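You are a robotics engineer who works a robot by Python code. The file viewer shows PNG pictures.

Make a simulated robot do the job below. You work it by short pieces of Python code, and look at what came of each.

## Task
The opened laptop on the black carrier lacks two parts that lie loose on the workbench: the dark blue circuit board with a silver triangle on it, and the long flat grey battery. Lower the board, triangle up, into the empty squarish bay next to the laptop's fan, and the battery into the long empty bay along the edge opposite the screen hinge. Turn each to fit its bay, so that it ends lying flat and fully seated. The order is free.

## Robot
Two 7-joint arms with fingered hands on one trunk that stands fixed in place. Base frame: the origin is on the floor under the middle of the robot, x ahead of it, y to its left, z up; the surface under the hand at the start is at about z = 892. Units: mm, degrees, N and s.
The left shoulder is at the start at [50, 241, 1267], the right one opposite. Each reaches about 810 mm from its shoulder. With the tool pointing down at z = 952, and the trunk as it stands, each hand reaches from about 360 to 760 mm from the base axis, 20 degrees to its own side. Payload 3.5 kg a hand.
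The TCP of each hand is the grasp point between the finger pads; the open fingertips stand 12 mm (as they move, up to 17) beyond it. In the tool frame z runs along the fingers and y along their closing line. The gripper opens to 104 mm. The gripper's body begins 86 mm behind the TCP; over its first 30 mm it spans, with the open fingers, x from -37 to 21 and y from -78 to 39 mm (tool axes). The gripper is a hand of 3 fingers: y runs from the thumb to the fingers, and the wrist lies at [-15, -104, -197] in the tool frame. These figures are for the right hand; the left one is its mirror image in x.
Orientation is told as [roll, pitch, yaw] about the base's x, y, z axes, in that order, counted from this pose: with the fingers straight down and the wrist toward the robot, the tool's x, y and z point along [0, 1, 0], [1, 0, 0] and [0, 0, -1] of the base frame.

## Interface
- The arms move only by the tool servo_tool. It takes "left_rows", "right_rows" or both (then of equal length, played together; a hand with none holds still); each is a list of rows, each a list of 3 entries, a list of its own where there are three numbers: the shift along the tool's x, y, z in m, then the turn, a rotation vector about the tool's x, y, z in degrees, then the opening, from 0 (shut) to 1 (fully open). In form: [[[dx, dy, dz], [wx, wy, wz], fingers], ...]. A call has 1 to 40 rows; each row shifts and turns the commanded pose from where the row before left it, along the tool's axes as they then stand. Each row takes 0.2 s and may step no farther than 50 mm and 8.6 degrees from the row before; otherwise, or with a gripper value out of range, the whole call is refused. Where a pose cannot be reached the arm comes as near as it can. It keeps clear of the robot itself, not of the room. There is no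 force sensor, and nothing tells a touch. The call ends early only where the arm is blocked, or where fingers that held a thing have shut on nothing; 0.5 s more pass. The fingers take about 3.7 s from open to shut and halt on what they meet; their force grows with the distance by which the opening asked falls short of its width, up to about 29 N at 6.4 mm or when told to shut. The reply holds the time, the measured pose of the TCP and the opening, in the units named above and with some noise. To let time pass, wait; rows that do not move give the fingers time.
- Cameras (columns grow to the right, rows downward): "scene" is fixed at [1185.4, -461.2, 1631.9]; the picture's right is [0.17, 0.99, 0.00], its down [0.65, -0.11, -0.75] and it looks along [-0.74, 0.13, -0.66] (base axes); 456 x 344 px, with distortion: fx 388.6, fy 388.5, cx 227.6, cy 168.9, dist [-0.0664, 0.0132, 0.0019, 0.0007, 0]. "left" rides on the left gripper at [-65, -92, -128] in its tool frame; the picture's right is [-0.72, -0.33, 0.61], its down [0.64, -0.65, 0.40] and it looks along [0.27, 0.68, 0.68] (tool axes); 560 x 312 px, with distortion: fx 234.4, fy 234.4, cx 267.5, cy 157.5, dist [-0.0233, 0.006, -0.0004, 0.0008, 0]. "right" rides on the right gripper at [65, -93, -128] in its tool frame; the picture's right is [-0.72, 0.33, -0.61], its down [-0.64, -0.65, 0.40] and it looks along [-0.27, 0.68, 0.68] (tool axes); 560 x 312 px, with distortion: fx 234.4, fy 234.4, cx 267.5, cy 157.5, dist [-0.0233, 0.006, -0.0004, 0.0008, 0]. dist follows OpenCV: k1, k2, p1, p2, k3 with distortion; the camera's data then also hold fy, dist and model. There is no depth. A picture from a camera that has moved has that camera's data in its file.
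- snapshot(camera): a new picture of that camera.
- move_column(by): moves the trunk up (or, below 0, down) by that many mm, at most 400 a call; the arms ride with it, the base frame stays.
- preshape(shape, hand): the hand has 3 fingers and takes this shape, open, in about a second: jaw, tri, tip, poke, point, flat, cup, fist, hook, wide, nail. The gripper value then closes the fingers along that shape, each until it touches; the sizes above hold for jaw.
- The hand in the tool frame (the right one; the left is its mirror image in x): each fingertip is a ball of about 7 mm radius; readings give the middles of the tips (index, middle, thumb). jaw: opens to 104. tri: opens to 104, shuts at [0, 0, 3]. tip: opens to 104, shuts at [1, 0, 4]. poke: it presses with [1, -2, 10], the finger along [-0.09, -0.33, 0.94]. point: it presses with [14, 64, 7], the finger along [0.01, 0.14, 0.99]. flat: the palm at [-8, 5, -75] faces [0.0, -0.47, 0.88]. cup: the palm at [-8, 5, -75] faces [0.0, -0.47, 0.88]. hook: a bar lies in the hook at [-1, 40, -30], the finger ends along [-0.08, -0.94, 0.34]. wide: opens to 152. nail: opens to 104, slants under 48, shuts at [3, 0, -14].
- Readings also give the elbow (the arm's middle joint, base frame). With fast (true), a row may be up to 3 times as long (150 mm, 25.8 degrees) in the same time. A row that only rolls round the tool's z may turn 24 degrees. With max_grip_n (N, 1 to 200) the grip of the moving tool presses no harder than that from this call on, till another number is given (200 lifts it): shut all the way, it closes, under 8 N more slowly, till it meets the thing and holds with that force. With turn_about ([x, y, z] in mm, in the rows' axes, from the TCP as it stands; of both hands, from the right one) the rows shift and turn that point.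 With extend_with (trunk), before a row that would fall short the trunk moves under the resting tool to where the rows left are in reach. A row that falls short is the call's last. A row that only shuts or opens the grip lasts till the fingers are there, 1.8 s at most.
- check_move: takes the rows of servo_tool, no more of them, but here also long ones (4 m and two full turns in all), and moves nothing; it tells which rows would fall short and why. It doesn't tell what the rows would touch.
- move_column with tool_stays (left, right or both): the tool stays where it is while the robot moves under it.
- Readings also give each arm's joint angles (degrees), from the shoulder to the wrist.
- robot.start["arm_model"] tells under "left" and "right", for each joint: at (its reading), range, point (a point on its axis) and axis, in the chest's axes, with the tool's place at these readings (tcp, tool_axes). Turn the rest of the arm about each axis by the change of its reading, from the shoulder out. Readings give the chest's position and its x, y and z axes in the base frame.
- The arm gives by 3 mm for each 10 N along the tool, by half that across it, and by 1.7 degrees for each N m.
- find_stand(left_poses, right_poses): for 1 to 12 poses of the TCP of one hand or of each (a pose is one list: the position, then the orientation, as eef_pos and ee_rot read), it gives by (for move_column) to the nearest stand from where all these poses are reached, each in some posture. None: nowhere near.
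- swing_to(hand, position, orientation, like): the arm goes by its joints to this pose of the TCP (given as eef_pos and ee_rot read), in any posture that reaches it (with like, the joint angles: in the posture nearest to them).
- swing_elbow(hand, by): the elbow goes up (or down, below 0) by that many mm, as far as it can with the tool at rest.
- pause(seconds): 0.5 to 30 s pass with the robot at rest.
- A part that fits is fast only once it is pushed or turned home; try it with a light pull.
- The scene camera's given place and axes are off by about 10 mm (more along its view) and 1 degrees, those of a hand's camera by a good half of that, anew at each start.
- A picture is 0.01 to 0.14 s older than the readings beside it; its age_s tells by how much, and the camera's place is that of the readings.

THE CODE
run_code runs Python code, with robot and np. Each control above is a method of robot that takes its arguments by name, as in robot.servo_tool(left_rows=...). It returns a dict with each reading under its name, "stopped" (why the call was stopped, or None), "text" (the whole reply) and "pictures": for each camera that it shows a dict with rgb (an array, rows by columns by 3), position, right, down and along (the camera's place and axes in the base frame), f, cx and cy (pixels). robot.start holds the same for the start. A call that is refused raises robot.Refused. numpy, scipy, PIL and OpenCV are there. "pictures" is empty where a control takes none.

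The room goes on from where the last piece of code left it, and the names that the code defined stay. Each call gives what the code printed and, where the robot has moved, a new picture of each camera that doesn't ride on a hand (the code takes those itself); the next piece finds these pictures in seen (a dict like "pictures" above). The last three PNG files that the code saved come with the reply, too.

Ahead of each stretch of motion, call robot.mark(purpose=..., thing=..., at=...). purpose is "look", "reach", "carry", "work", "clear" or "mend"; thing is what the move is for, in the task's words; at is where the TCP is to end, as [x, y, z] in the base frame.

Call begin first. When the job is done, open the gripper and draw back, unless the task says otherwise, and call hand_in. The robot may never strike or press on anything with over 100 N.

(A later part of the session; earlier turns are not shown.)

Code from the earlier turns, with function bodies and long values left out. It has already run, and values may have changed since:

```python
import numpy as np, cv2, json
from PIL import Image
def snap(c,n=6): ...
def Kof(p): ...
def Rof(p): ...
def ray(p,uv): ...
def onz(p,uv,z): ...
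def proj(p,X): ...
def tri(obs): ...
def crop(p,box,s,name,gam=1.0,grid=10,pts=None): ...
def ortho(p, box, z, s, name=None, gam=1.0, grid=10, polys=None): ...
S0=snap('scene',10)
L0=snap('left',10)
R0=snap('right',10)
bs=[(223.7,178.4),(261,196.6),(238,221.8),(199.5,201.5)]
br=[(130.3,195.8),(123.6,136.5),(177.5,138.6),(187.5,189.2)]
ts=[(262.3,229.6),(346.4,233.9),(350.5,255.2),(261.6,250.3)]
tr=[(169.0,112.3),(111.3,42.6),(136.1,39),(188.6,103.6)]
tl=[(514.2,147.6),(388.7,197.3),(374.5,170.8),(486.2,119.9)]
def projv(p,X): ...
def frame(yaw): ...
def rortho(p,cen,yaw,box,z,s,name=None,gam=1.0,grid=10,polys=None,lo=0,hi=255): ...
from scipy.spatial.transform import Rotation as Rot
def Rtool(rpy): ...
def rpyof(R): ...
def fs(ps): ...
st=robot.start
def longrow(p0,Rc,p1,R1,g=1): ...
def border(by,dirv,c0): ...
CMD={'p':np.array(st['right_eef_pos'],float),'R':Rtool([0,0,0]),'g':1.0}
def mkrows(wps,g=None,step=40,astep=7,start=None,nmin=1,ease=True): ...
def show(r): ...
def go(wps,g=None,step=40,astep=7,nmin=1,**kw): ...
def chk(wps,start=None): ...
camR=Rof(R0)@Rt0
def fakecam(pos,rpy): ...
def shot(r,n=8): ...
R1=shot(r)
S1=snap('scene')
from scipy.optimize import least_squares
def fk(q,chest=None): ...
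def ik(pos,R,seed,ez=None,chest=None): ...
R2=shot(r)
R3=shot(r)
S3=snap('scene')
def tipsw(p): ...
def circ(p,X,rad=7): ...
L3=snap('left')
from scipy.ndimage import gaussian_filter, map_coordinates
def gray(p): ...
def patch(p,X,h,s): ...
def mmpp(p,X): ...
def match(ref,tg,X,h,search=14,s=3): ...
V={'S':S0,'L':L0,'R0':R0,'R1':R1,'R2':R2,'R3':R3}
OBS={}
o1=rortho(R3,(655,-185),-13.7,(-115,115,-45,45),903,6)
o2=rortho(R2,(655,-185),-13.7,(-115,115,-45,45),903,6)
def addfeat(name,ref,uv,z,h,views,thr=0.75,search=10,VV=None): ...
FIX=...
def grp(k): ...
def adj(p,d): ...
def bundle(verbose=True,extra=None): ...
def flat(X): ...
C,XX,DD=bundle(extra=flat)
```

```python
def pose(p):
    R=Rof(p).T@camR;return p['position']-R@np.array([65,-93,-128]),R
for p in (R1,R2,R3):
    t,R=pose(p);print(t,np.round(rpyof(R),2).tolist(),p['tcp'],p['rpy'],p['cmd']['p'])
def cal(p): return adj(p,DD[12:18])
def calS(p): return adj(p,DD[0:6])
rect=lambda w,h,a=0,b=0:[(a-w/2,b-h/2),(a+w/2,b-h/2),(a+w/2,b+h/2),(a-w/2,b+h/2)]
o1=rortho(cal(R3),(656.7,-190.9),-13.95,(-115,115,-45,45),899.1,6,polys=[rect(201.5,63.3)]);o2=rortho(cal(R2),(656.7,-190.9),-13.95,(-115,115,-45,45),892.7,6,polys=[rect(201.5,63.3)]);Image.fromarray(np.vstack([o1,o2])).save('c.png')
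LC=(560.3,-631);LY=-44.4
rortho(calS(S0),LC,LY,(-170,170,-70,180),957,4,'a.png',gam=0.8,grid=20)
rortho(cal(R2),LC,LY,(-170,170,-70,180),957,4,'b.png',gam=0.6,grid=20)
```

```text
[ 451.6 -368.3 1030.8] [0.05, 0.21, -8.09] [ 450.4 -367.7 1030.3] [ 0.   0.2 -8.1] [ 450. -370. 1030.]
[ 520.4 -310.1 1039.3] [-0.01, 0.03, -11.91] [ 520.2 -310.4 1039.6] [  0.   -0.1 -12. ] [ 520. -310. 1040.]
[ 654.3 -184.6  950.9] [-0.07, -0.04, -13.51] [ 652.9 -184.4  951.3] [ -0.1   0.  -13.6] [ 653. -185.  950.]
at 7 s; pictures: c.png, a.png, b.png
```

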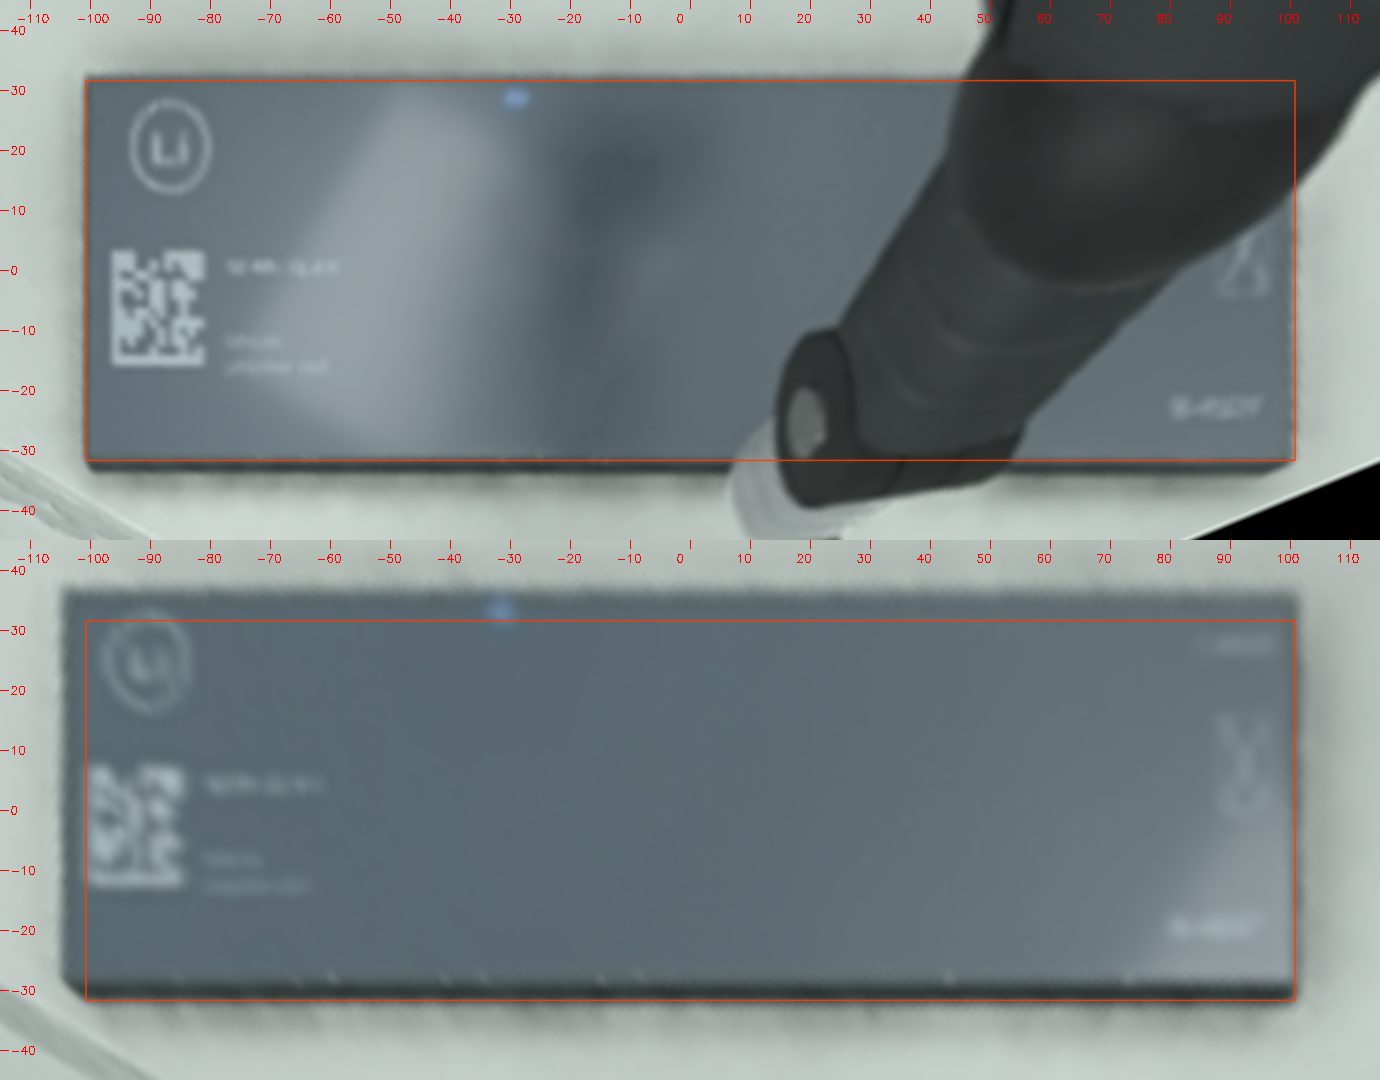

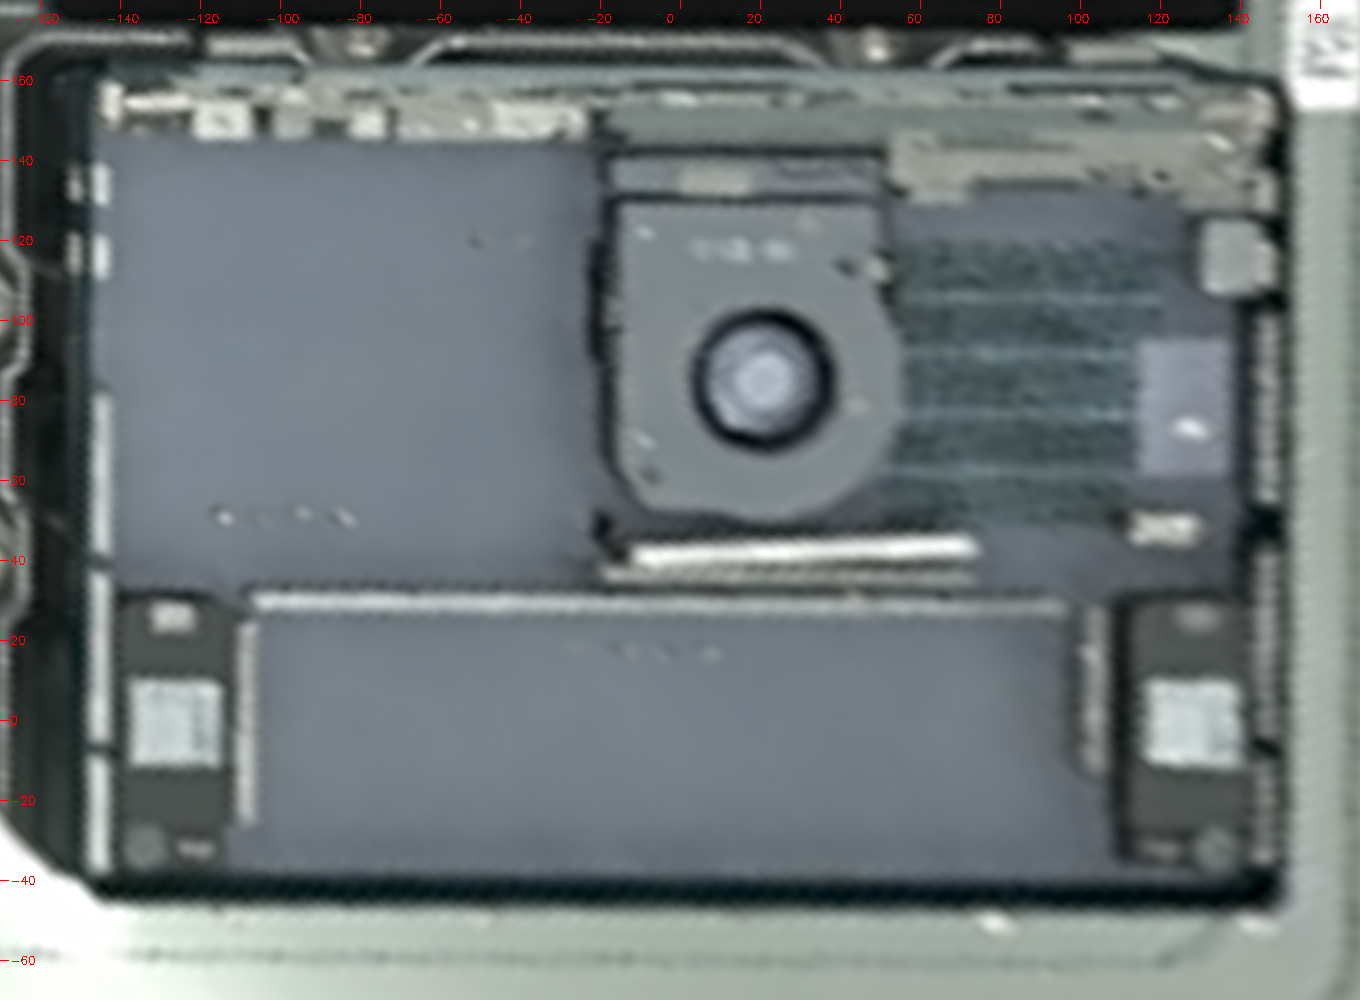

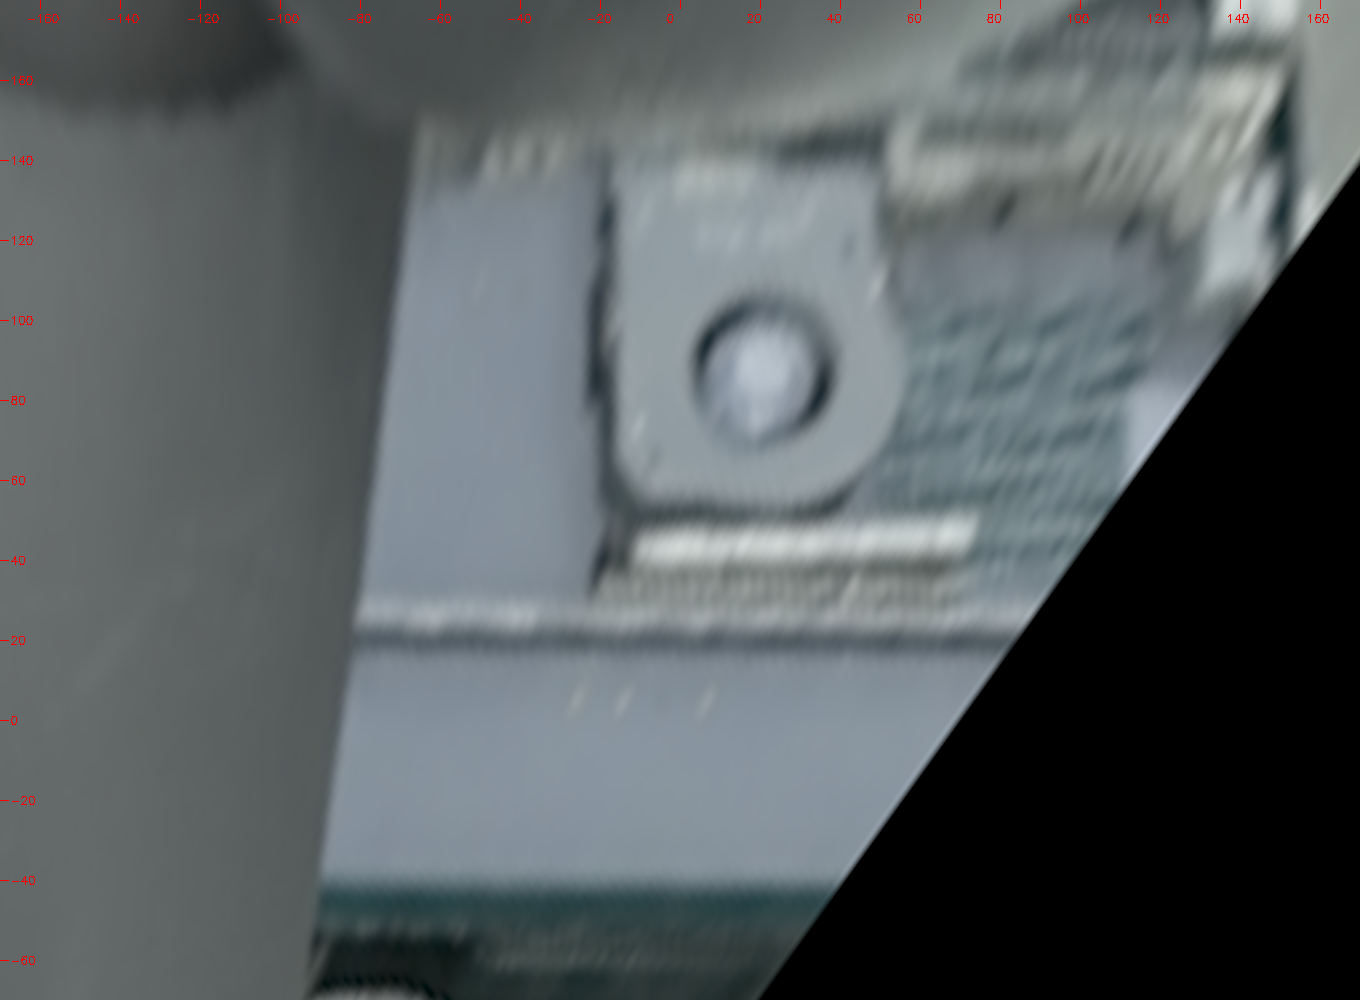

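```python
r=go([((656.3,-190.1,925),(0,0,-14)),((656.3,-190.1,904.3),(0,0,-14))],g=0.72,step=12)
R4=shot(r);t,R=pose(R4);print(t,np.round(rpyof(R),2).tolist(),tipsw(R4))
bat=np.array([XX[f'bat{i}'] for i in range(4)])
crop(R4,(60,60,400,312),4,'a.png',grid=20,pts=np.vstack([proj(cal(R4),bat)]+[circ(cal(R4),X)[::2] for X in tipsw(R4)]))
```

```text
t 8.4 stopped None | pos [657.4, -190.3, 909.2] rot [0.0, -0.8, -14.1] w 74.9 
 tips [[5.1, 45.5, 4.2], [-11.0, 44.2, 2.2], [-0.2, -44.0, 3.1]] 
 q [58.5, 15.7, -49.7, 60.3, 18.4, -67.4, 49.1] elbow [299.0, -300.2, 1109.1] chest [29.4, 1.2, 1267.9]
 cmd [ 656.3 -190.1  904.3] [  0.   0. -14.]
[ 657.9 -190.9  907.8] [0.08, -0.79, -14.01] [[ 703.4 -197.   904.2]
 [ 698.2 -212.3  906.2]
 [ 615.2 -180.5  904.1]]
at 8 s; pictures: scene, a.png
```

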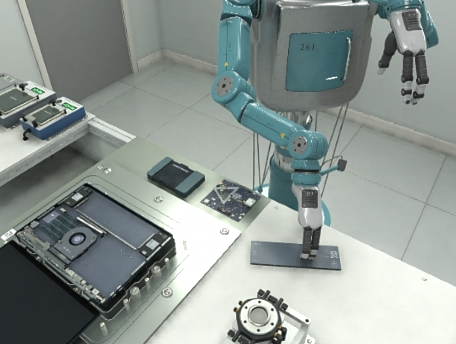

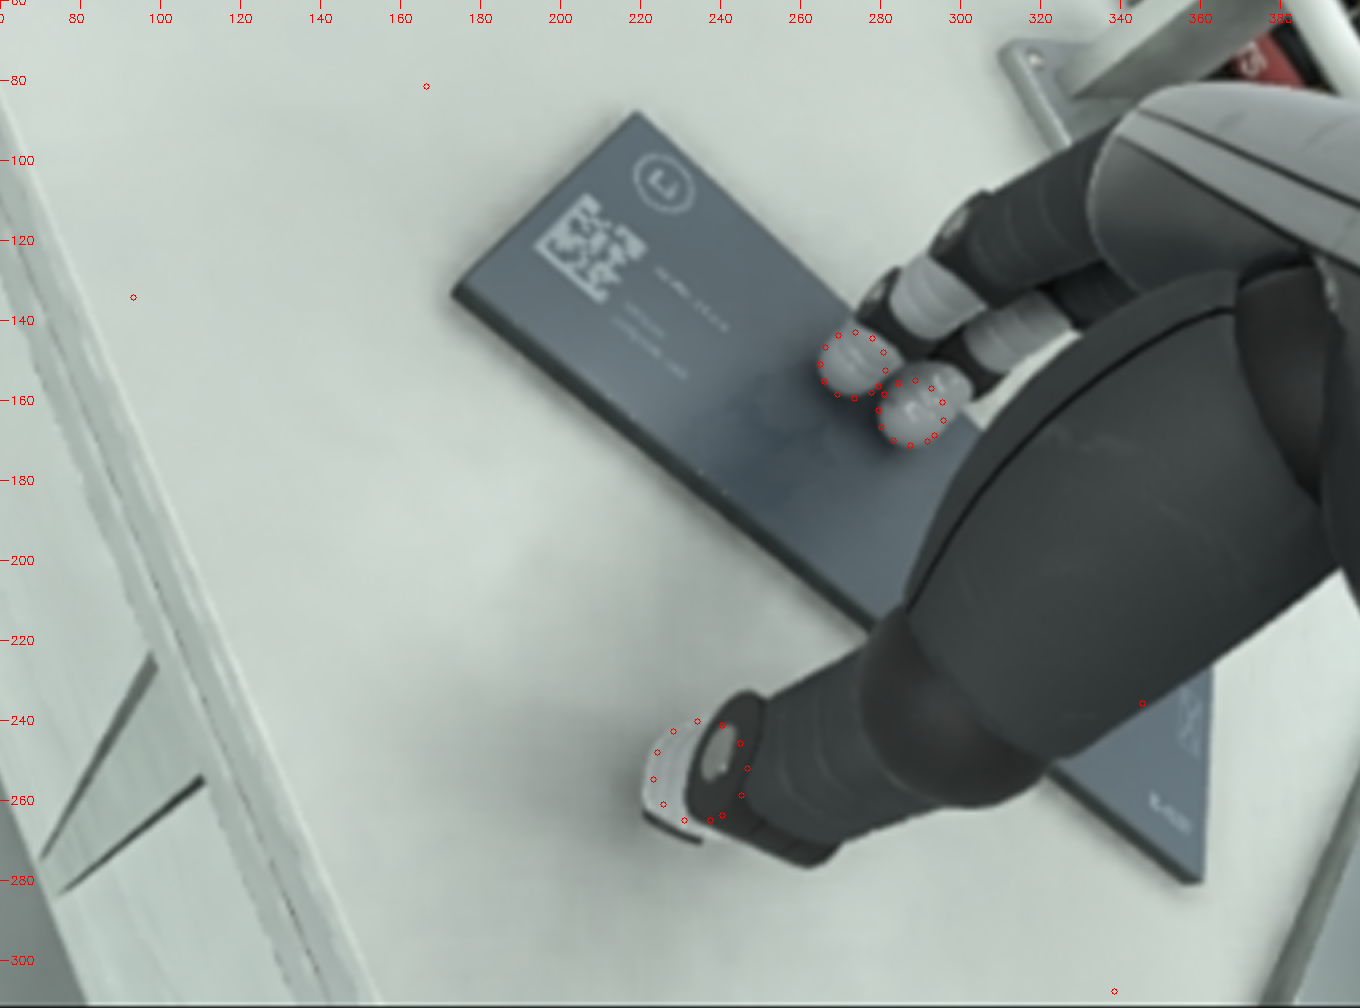

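```python
S4=snap('scene')
c4=cal(R4)
cs=onz(c4,[(361,279),(172.8,131.3),(219,87.3)],899.1);print(cs,np.linalg.norm(cs[0]-cs[1]),np.linalg.norm(cs[2]-cs[1]))
cen=(cs[0]+cs[2])/2;d=cs[1]-cs[0];yw=-np.degrees(np.arctan2(d[0],d[1]));print(cen,yw)
o1=rortho(c4,cen,yw,(-115,115,-45,45),899.1,6,polys=[rect(201.5,63.5)]);o2=rortho(calS(S4),cen,yw,(-115,115,-45,45),899.1,6,polys=[rect(201.5,63.5)]);Image.fromarray(np.vstack([o1,o2])).save('c.png')
Image.fromarray(np.clip(np.abs(S4['rgb']-S0['rgb'])*3,0,255).astype(np.uint8)).resize((912,688)).save('b.png')
print(r['text'])
```

```text
[[ 629.2 -314.8  899.1]
 [ 676.  -119.8  899.1]
 [ 739.3 -136.2  899.1]] 200.5803843154858 65.38866759222165
[ 684.3 -225.5  899.1] -13.515286664138591
time: 8.4
left_eef_pos: [567.3, -21.0, 1251.9]
left_ee_rot: [-0.1, 0.1, 0.0]
left_gripper_width: 103.6
left_shape: jaw
left_fingertips: [[-5.7, 57.3, 2.8], [11.4, 59.0, 4.2], [0.1, -59.5, 2.4]]
left_joint angles: [88.1, -13.1, -33.6, 67.5, 16.9, -112.3, 39.2]
left_elbow: [341.3, 158.0, 1257.2]
right_eef_pos: [657.4, -190.3, 909.2]
right_ee_rot: [0.0, -0.8, -14.1]
right_gripper_width: 74.9
right_shape: jaw
right_fingertips: [[5.1, 45.5, 4.2], [-11.0, 44.2, 2.2], [-0.2, -44.0, 3.1]]
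right_joint angles: [58.5, 15.7, -49.7, 60.3, 18.4, -67.4, 49.1]
right_elbow: [299.0, -300.2, 1109.1]
right joints allow a turn about the tool's z of: [40.0, -60.0]
trunk travel left (down, up): [-362.0, 392.0]
chest position: [29.4, 1.2, 1267.9]
chest axes: [[0.9966, 0.0, -0.0821], [0.0, 1.0, -0.0001], [0.0821, 0.0001, 0.9966]]
at 8 s; pictures: c.png, b.png
```

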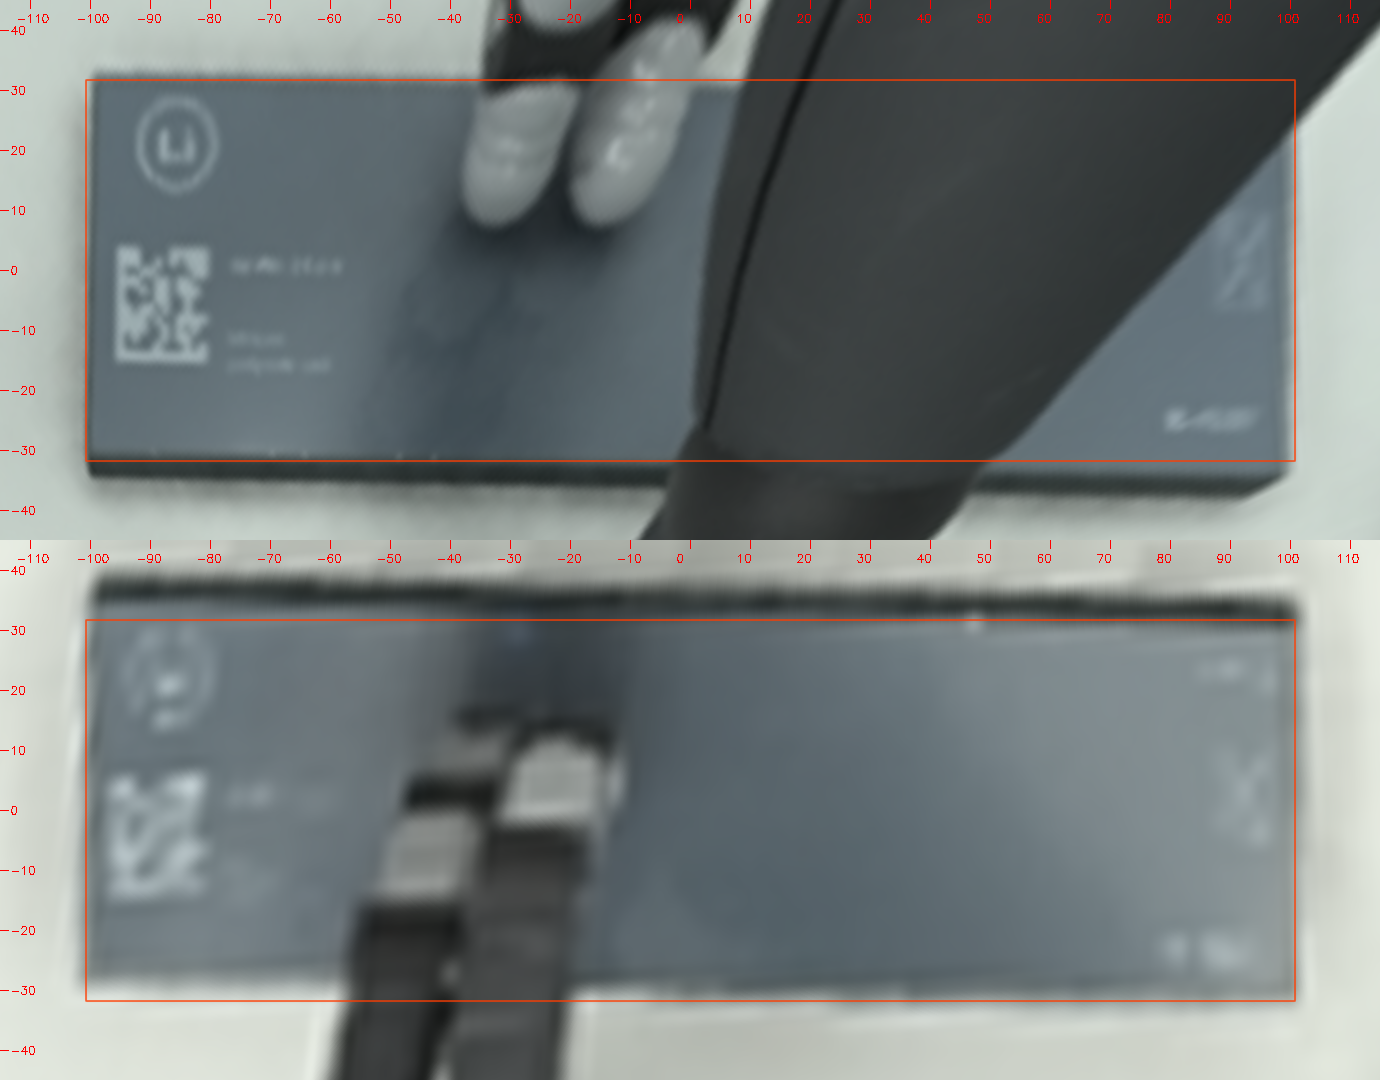

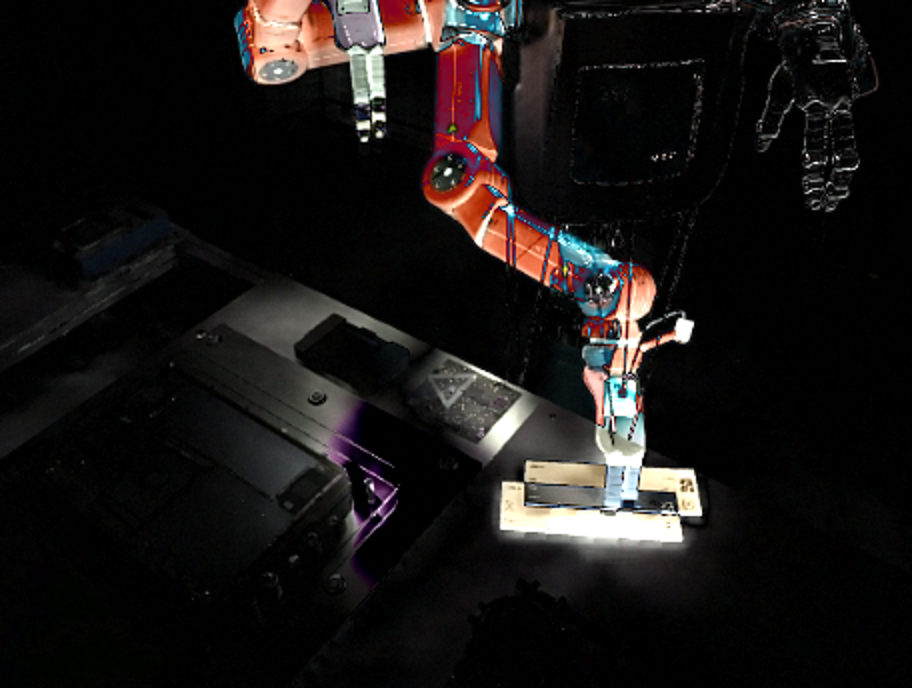

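```python
w=[((657,-191,918),(0,0,-14)),((670,-208,922),(0,0,-14)),((683.8,-224.5,917),(0,0,-14.1))]
chk(w+[((683.8,-224.5,900),(0,0,-14.1))])
robot.mark(purpose='mend',thing='the long flat grey battery',at=[684,-224.5,904])
r=go(w,g=0.76,step=14)
R5=shot(r);t,R=pose(R5);print(t,np.round(rpyof(R),2).tolist(),tipsw(R5))
S5=snap('scene')
cen=(684,-225.3);yw=-14.1
o1=rortho(cal(R5),cen,yw,(-115,115,-45,45),899.1,6,polys=[rect(202,64)]);o2=rortho(calS(S5),cen,yw,(-115,115,-45,45),899.1,6,polys=[rect(202,64)]);Image.fromarray(np.vstack([o1,o2])).save('c.png')
```

```text
3 every row is in reach
right fingertips at the last pose, as now bent (base frame): [[729.0, -230.0, 896.0], [724.0, -246.0, 897.0], [640.0, -214.0, 897.0]]
t 10.0 stopped None | pos [685.0, -225.3, 918.2] rot [0.0, 0.1, -14.1] w 79.9 
 tips [[5.4, 46.2, 4.1], [-11.2, 47.2, 4.5], [0.1, -46.7, 2.6]] 
 q [63.1, 14.9, -47.5, 49.1, 22.5, -62.2, 41.4] elbow [313.2, -296.7, 1125.4] chest [29.8, -0.8, 1267.7]
 cmd [ 683.8 -224.5  917. ] [  0.    0.  -14.1]
[ 684.3 -223.2  916.1] [0.07, 0.01, -14.03] [[ 730.4 -229.1  912. ]
 [ 727.4 -245.5  911.6]
 [ 639.  -211.7  913.5]]
at 10 s; pictures: scene, c.png
```

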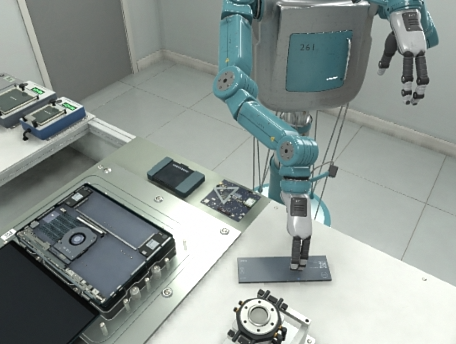

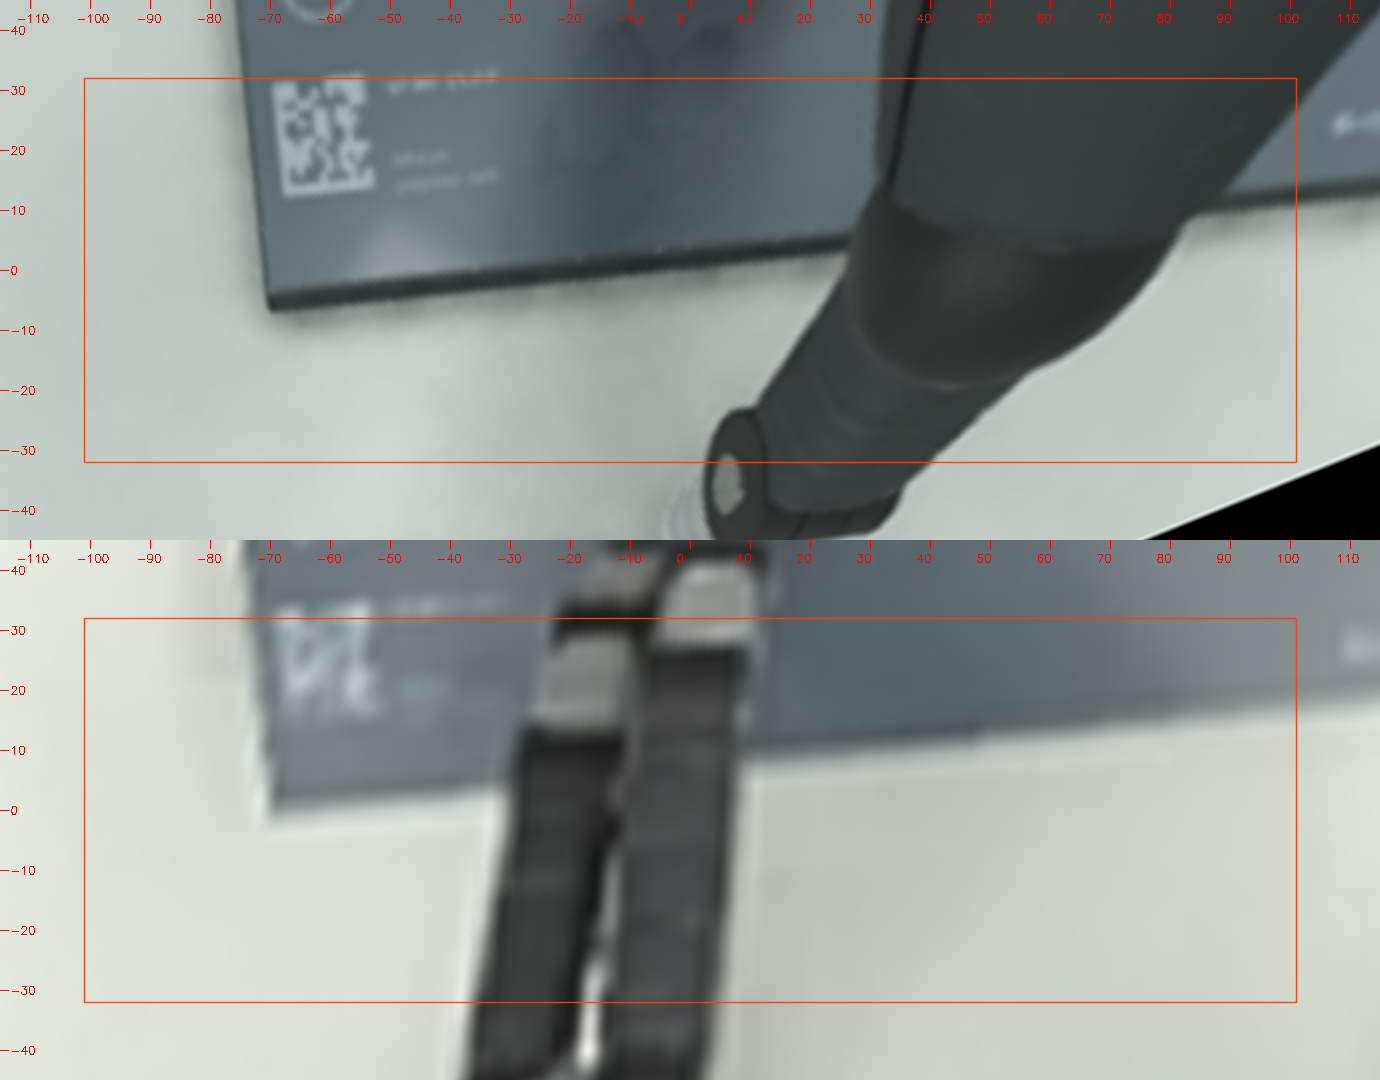

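```python
R5b=snap('right');S5b=snap('scene')
print('change',np.abs(R5b['rgb']-R5['rgb']).mean(),np.abs(gaussian_filter((R5b['rgb']-R5['rgb']).mean(2),1)).max())
print('ring',tri([(C['S'],(259.3,314.5)),(C['L'],(417,13.5)),(C['R0'],(260,63)),(C['R2'],(306,43))]))
print('plate',onz(C['R2'],[(228,40),(257,101),(298,99)],897))
cen=(713.3,-261);yw=-9.0
o1=rortho(cal(R5),cen,yw,(-115,115,-45,45),899.1,6,polys=[rect(202,64)]);o2=rortho(calS(S5b),cen,yw,(-115,115,-45,45),899.1,6,polys=[rect(202,64)]);Image.fromarray(np.vstack([o1,o2])).save('c.png')
crop(R5,(0,0,560,312),3,'a.png',grid=20)
crop(snap('left'),(0,0,560,312),3,'b.png',grid=20)
chk([((713,-260,917),(0,0,-9)),((713,-260,903),(0,0,-9))])
```

```text
change 1.981054 3.2157636
ring (array([ 871.1, -358.3, 1004.2]), [array([-1.2, -0.2]), array([-0.7, -0.1]), array([-0.3, -0.3]), array([-0.2,  0.2])])
plate [[ 891.3 -247.4  897. ]
 [ 788.4 -345.4  897. ]
 [ 885.1 -441.4  897. ]]
2 every row is in reach
right fingertips at the last pose, as now bent (base frame): [[760.0, -261.0, 899.0], [758.0, -278.0, 899.0], [667.0, -253.0, 900.0]]
at 10 s; pictures: scene, c.png, a.png, b.png
```

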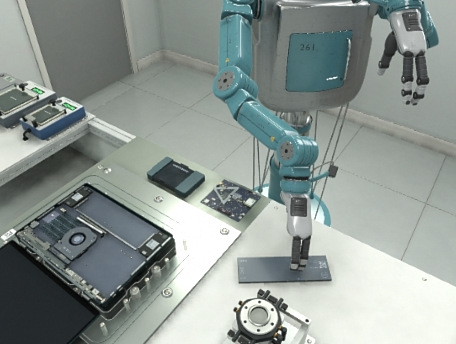

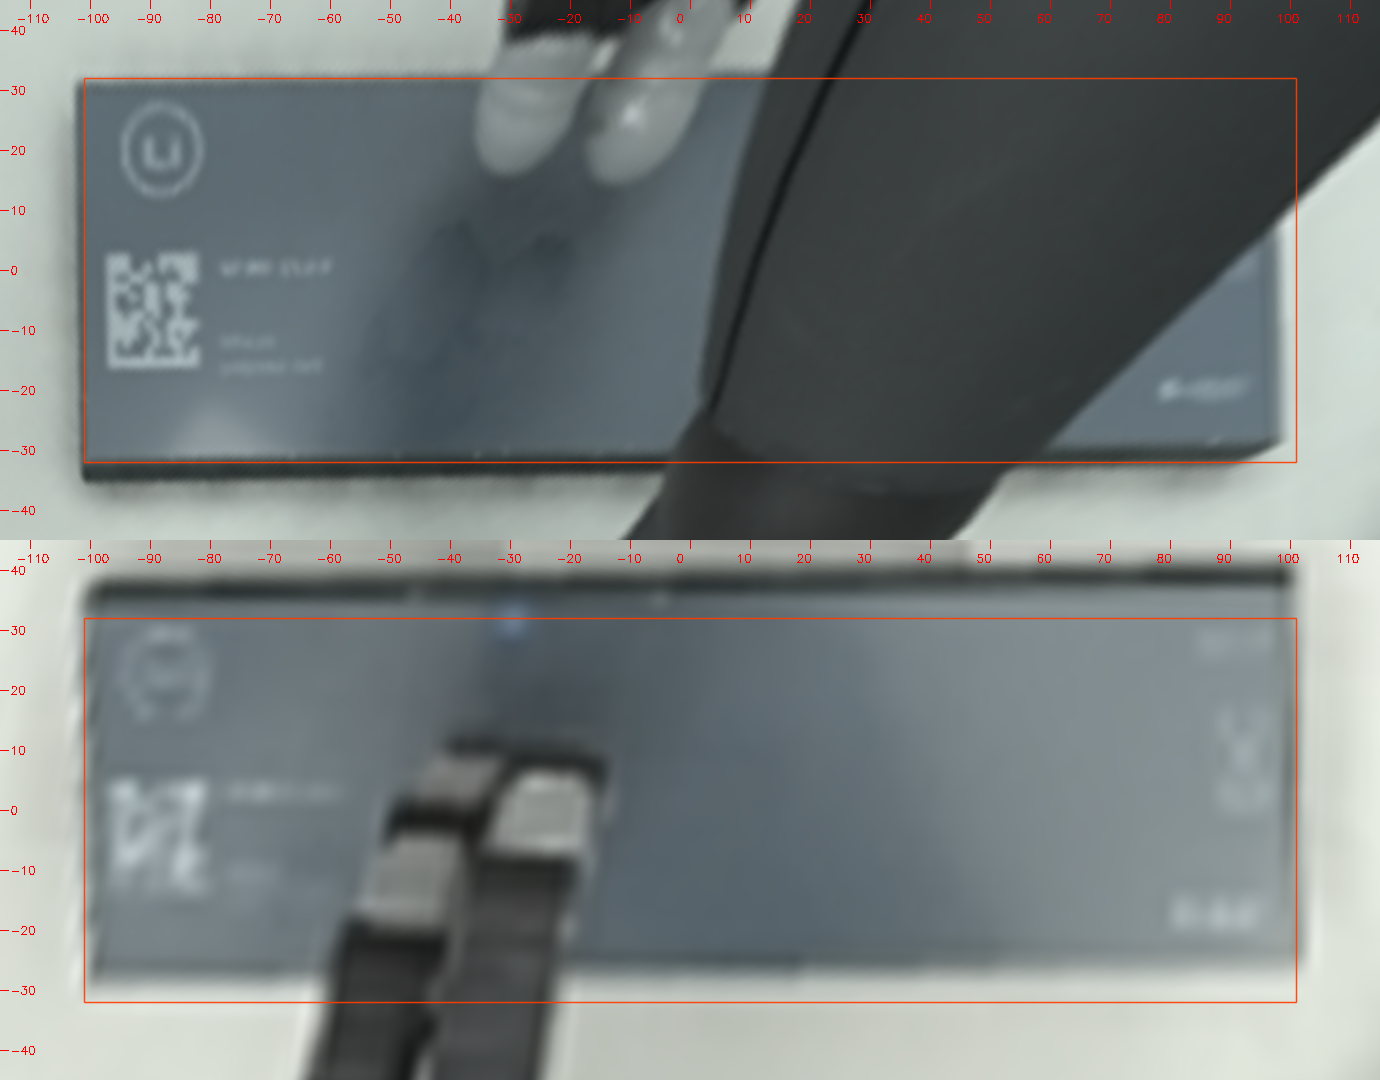

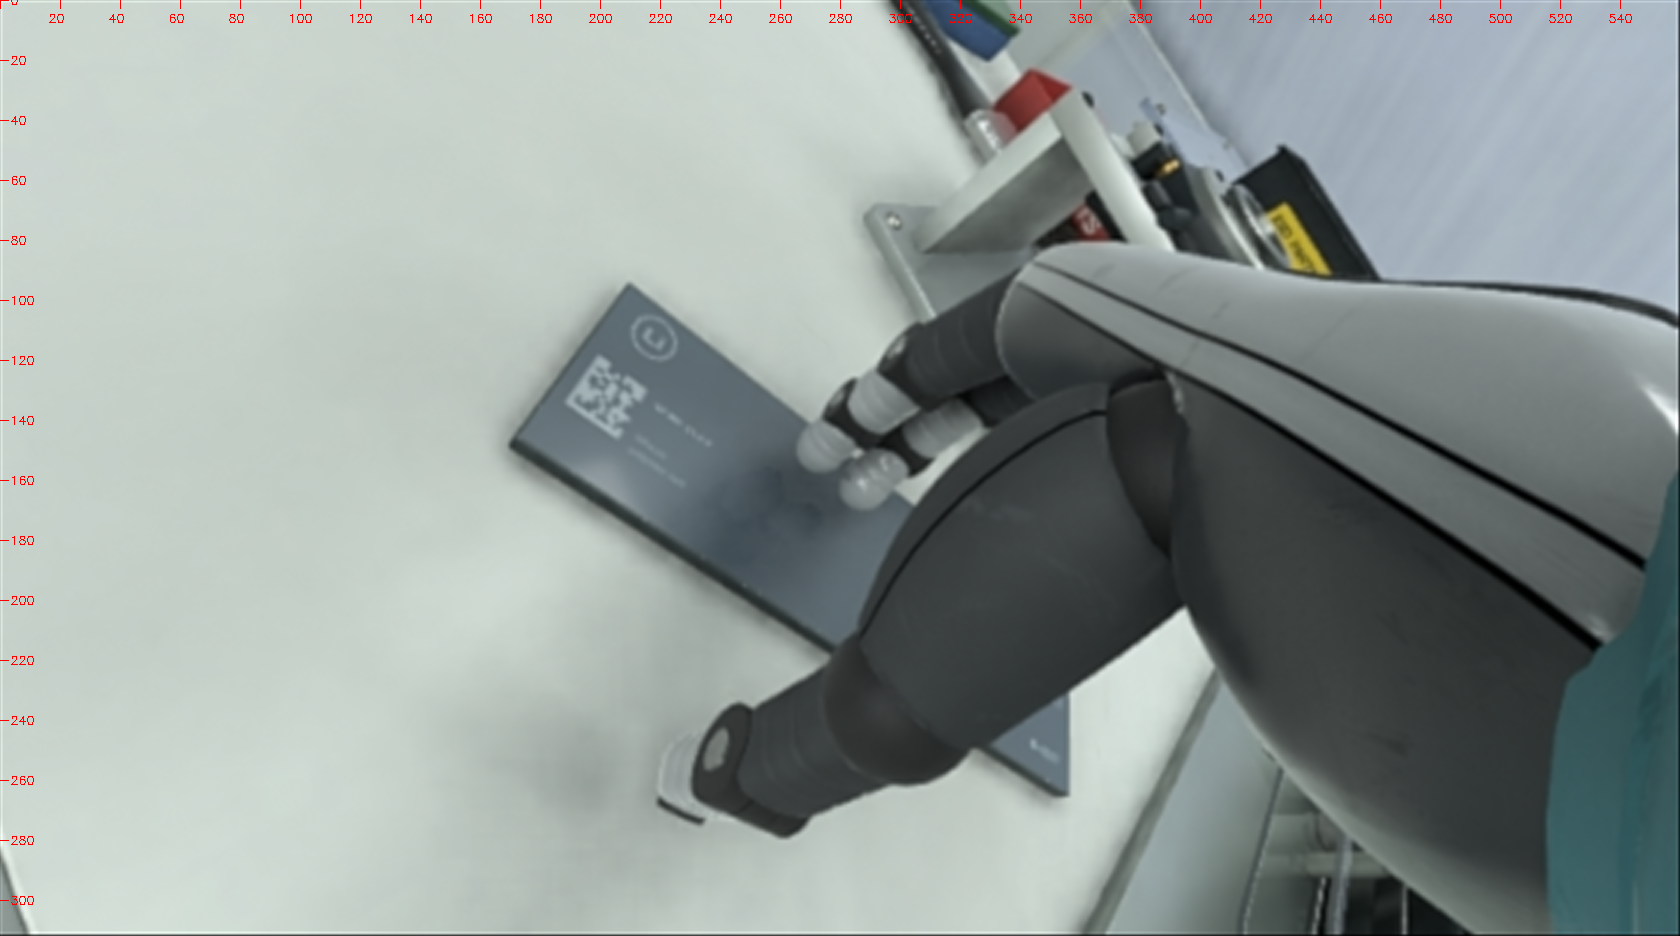

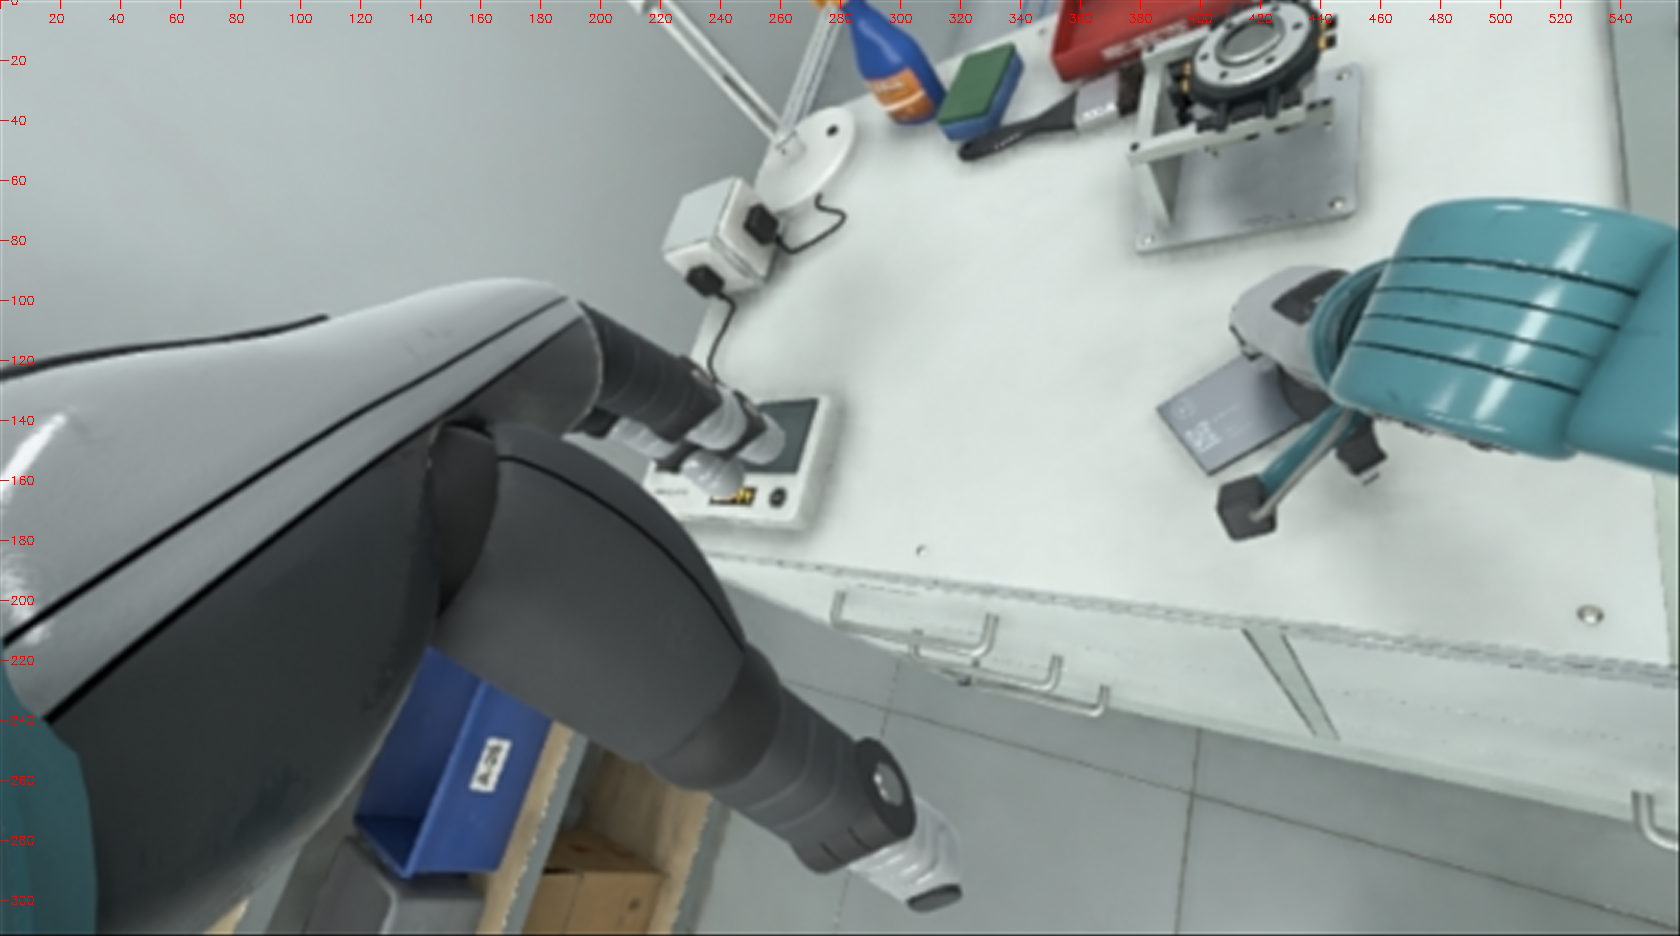

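```python
robot.mark(purpose='reach',thing='the long flat grey battery',at=[715,-260,904])
r=go([((714,-260,930),(0,0,-8.2))],step=20)
r=robot.move_column(by=-200,tool_stays='right');print(r['text'])
R6=shot(r);t,R=pose(R6);print(t,np.round(rpyof(R),2).tolist(),tipsw(R6))
S6=snap('scene')
cen=(715,-261);yw=-8.2
o1=rortho(cal(R6),cen,yw,(-115,115,-45,45),899.1,6,polys=[rect(202,64)]);o2=rortho(calS(S6),cen,yw,(-115,115,-45,45),899.1,6,polys=[rect(202,64)]);Image.fromarray(np.vstack([o1,o2])).save('c.png')
```

```text
t 11.1 stopped None | pos [715.9, -258.8, 930.5] rot [0.0, 0.3, -8.2] w 79.9 
 tips [[5.4, 46.2, 4.1], [-11.2, 47.2, 4.5], [0.1, -46.7, 2.6]] 
 q [71.9, 10.9, -44.5, 26.5, 32.0, -51.0, 21.0] elbow [333.6, -279.3, 1168.9] chest [30.0, -0.5, 1267.7]
 cmd [ 714. -260.  930.] [ 0.   0.  -8.2]
time: 14.7
left_eef_pos: [566.6, -20.2, 1052.8]
left_ee_rot: [-0.1, 0.0, 0.0]
left_gripper_width: 103.6
left_shape: jaw
left_fingertips: [[-5.7, 57.3, 2.8], [11.4, 59.0, 4.2], [0.1, -59.5, 2.4]]
left_joint angles: [106.8, 0.1, -54.4, 85.4, 47.0, -115.2, 63.5]
left_elbow: [416.5, 218.5, 1088.5]
right_eef_pos: [715.0, -258.9, 930.9]
right_ee_rot: [0.0, 0.0, -8.3]
right_gripper_width: 79.9
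right_shape: jaw
right_fingertips: [[5.4, 46.2, 4.1], [-11.2, 47.2, 4.5], [0.1, -46.7, 2.6]]
right_joint angles: [87.2, 27.2, -41.3, 73.3, 36.9, -90.4, 32.2]
right_elbow: [384.8, -361.4, 997.6]
trunk travel left (down, up): [-162.0, 592.0]
chest position: [94.6, -0.2, 1068.6]
chest axes: [[0.9647, 0.0, -0.2632], [0.0, 1.0, 0.0], [0.2632, 0.0, 0.9647]]
[ 715.9 -258.9  931.1] [0.08, -0.07, -8.27] [[ 762.4 -260.2  927.1]
 [ 761.  -276.7  926.7]
 [ 669.7 -252.   928.5]]
at 15 s; pictures: scene, c.png
```

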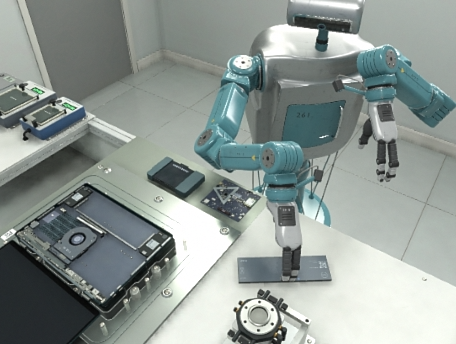

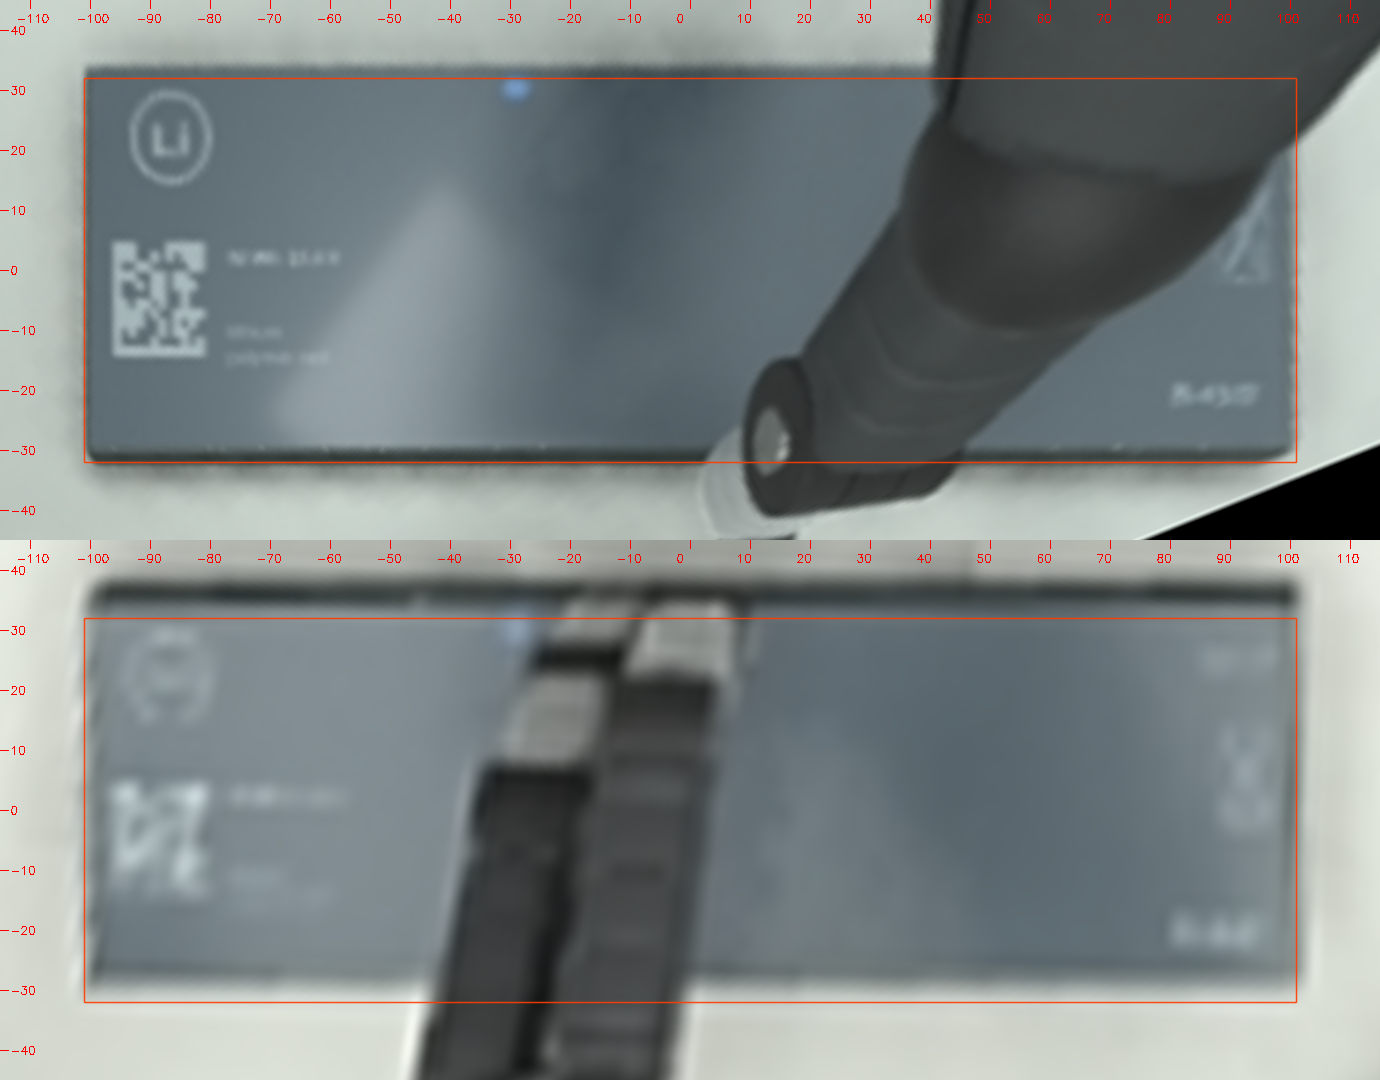

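```python
CH=(np.array(r['chest position']),r['chest axes'])
CMD.update(p=np.array([715.3,-259.0,930.8]),R=Rtool((0,0,-8.25)))
r=go([((716.5,-260.3,904.2),(0,0,-8.2))],step=8)
R7=shot(r);t,R=pose(R7);print(t,np.round(rpyof(R),2).tolist(),tipsw(R7))
cen=(717,-261.3)
rortho(cal(R7),cen,yw,(-115,115,-60,60),899.1,6,'c.png',polys=[rect(202,64)]);
```

```text
t 16.1 stopped None | pos [717.2, -260.2, 904.1] rot [0.0, -0.1, -8.3] w 79.6 
 tips [[5.4, 46.2, 4.1], [-10.8, 46.0, 4.1], [0.1, -46.7, 2.6]] 
 q [84.1, 27.6, -41.5, 73.7, 35.8, -87.7, 32.7] elbow [378.4, -361.3, 984.3] chest [94.8, -0.1, 1068.5]
 cmd [ 716.5 -260.3  904.2] [ 0.   0.  -8.2]
[ 718.6 -260.2  905.7] [0.02, -0.18, -8.28] [[ 765.1 -261.5  901.7]
 [ 762.6 -277.5  901.7]
 [ 672.4 -253.4  902.9]]
at 16 s; pictures: scene, c.png
```

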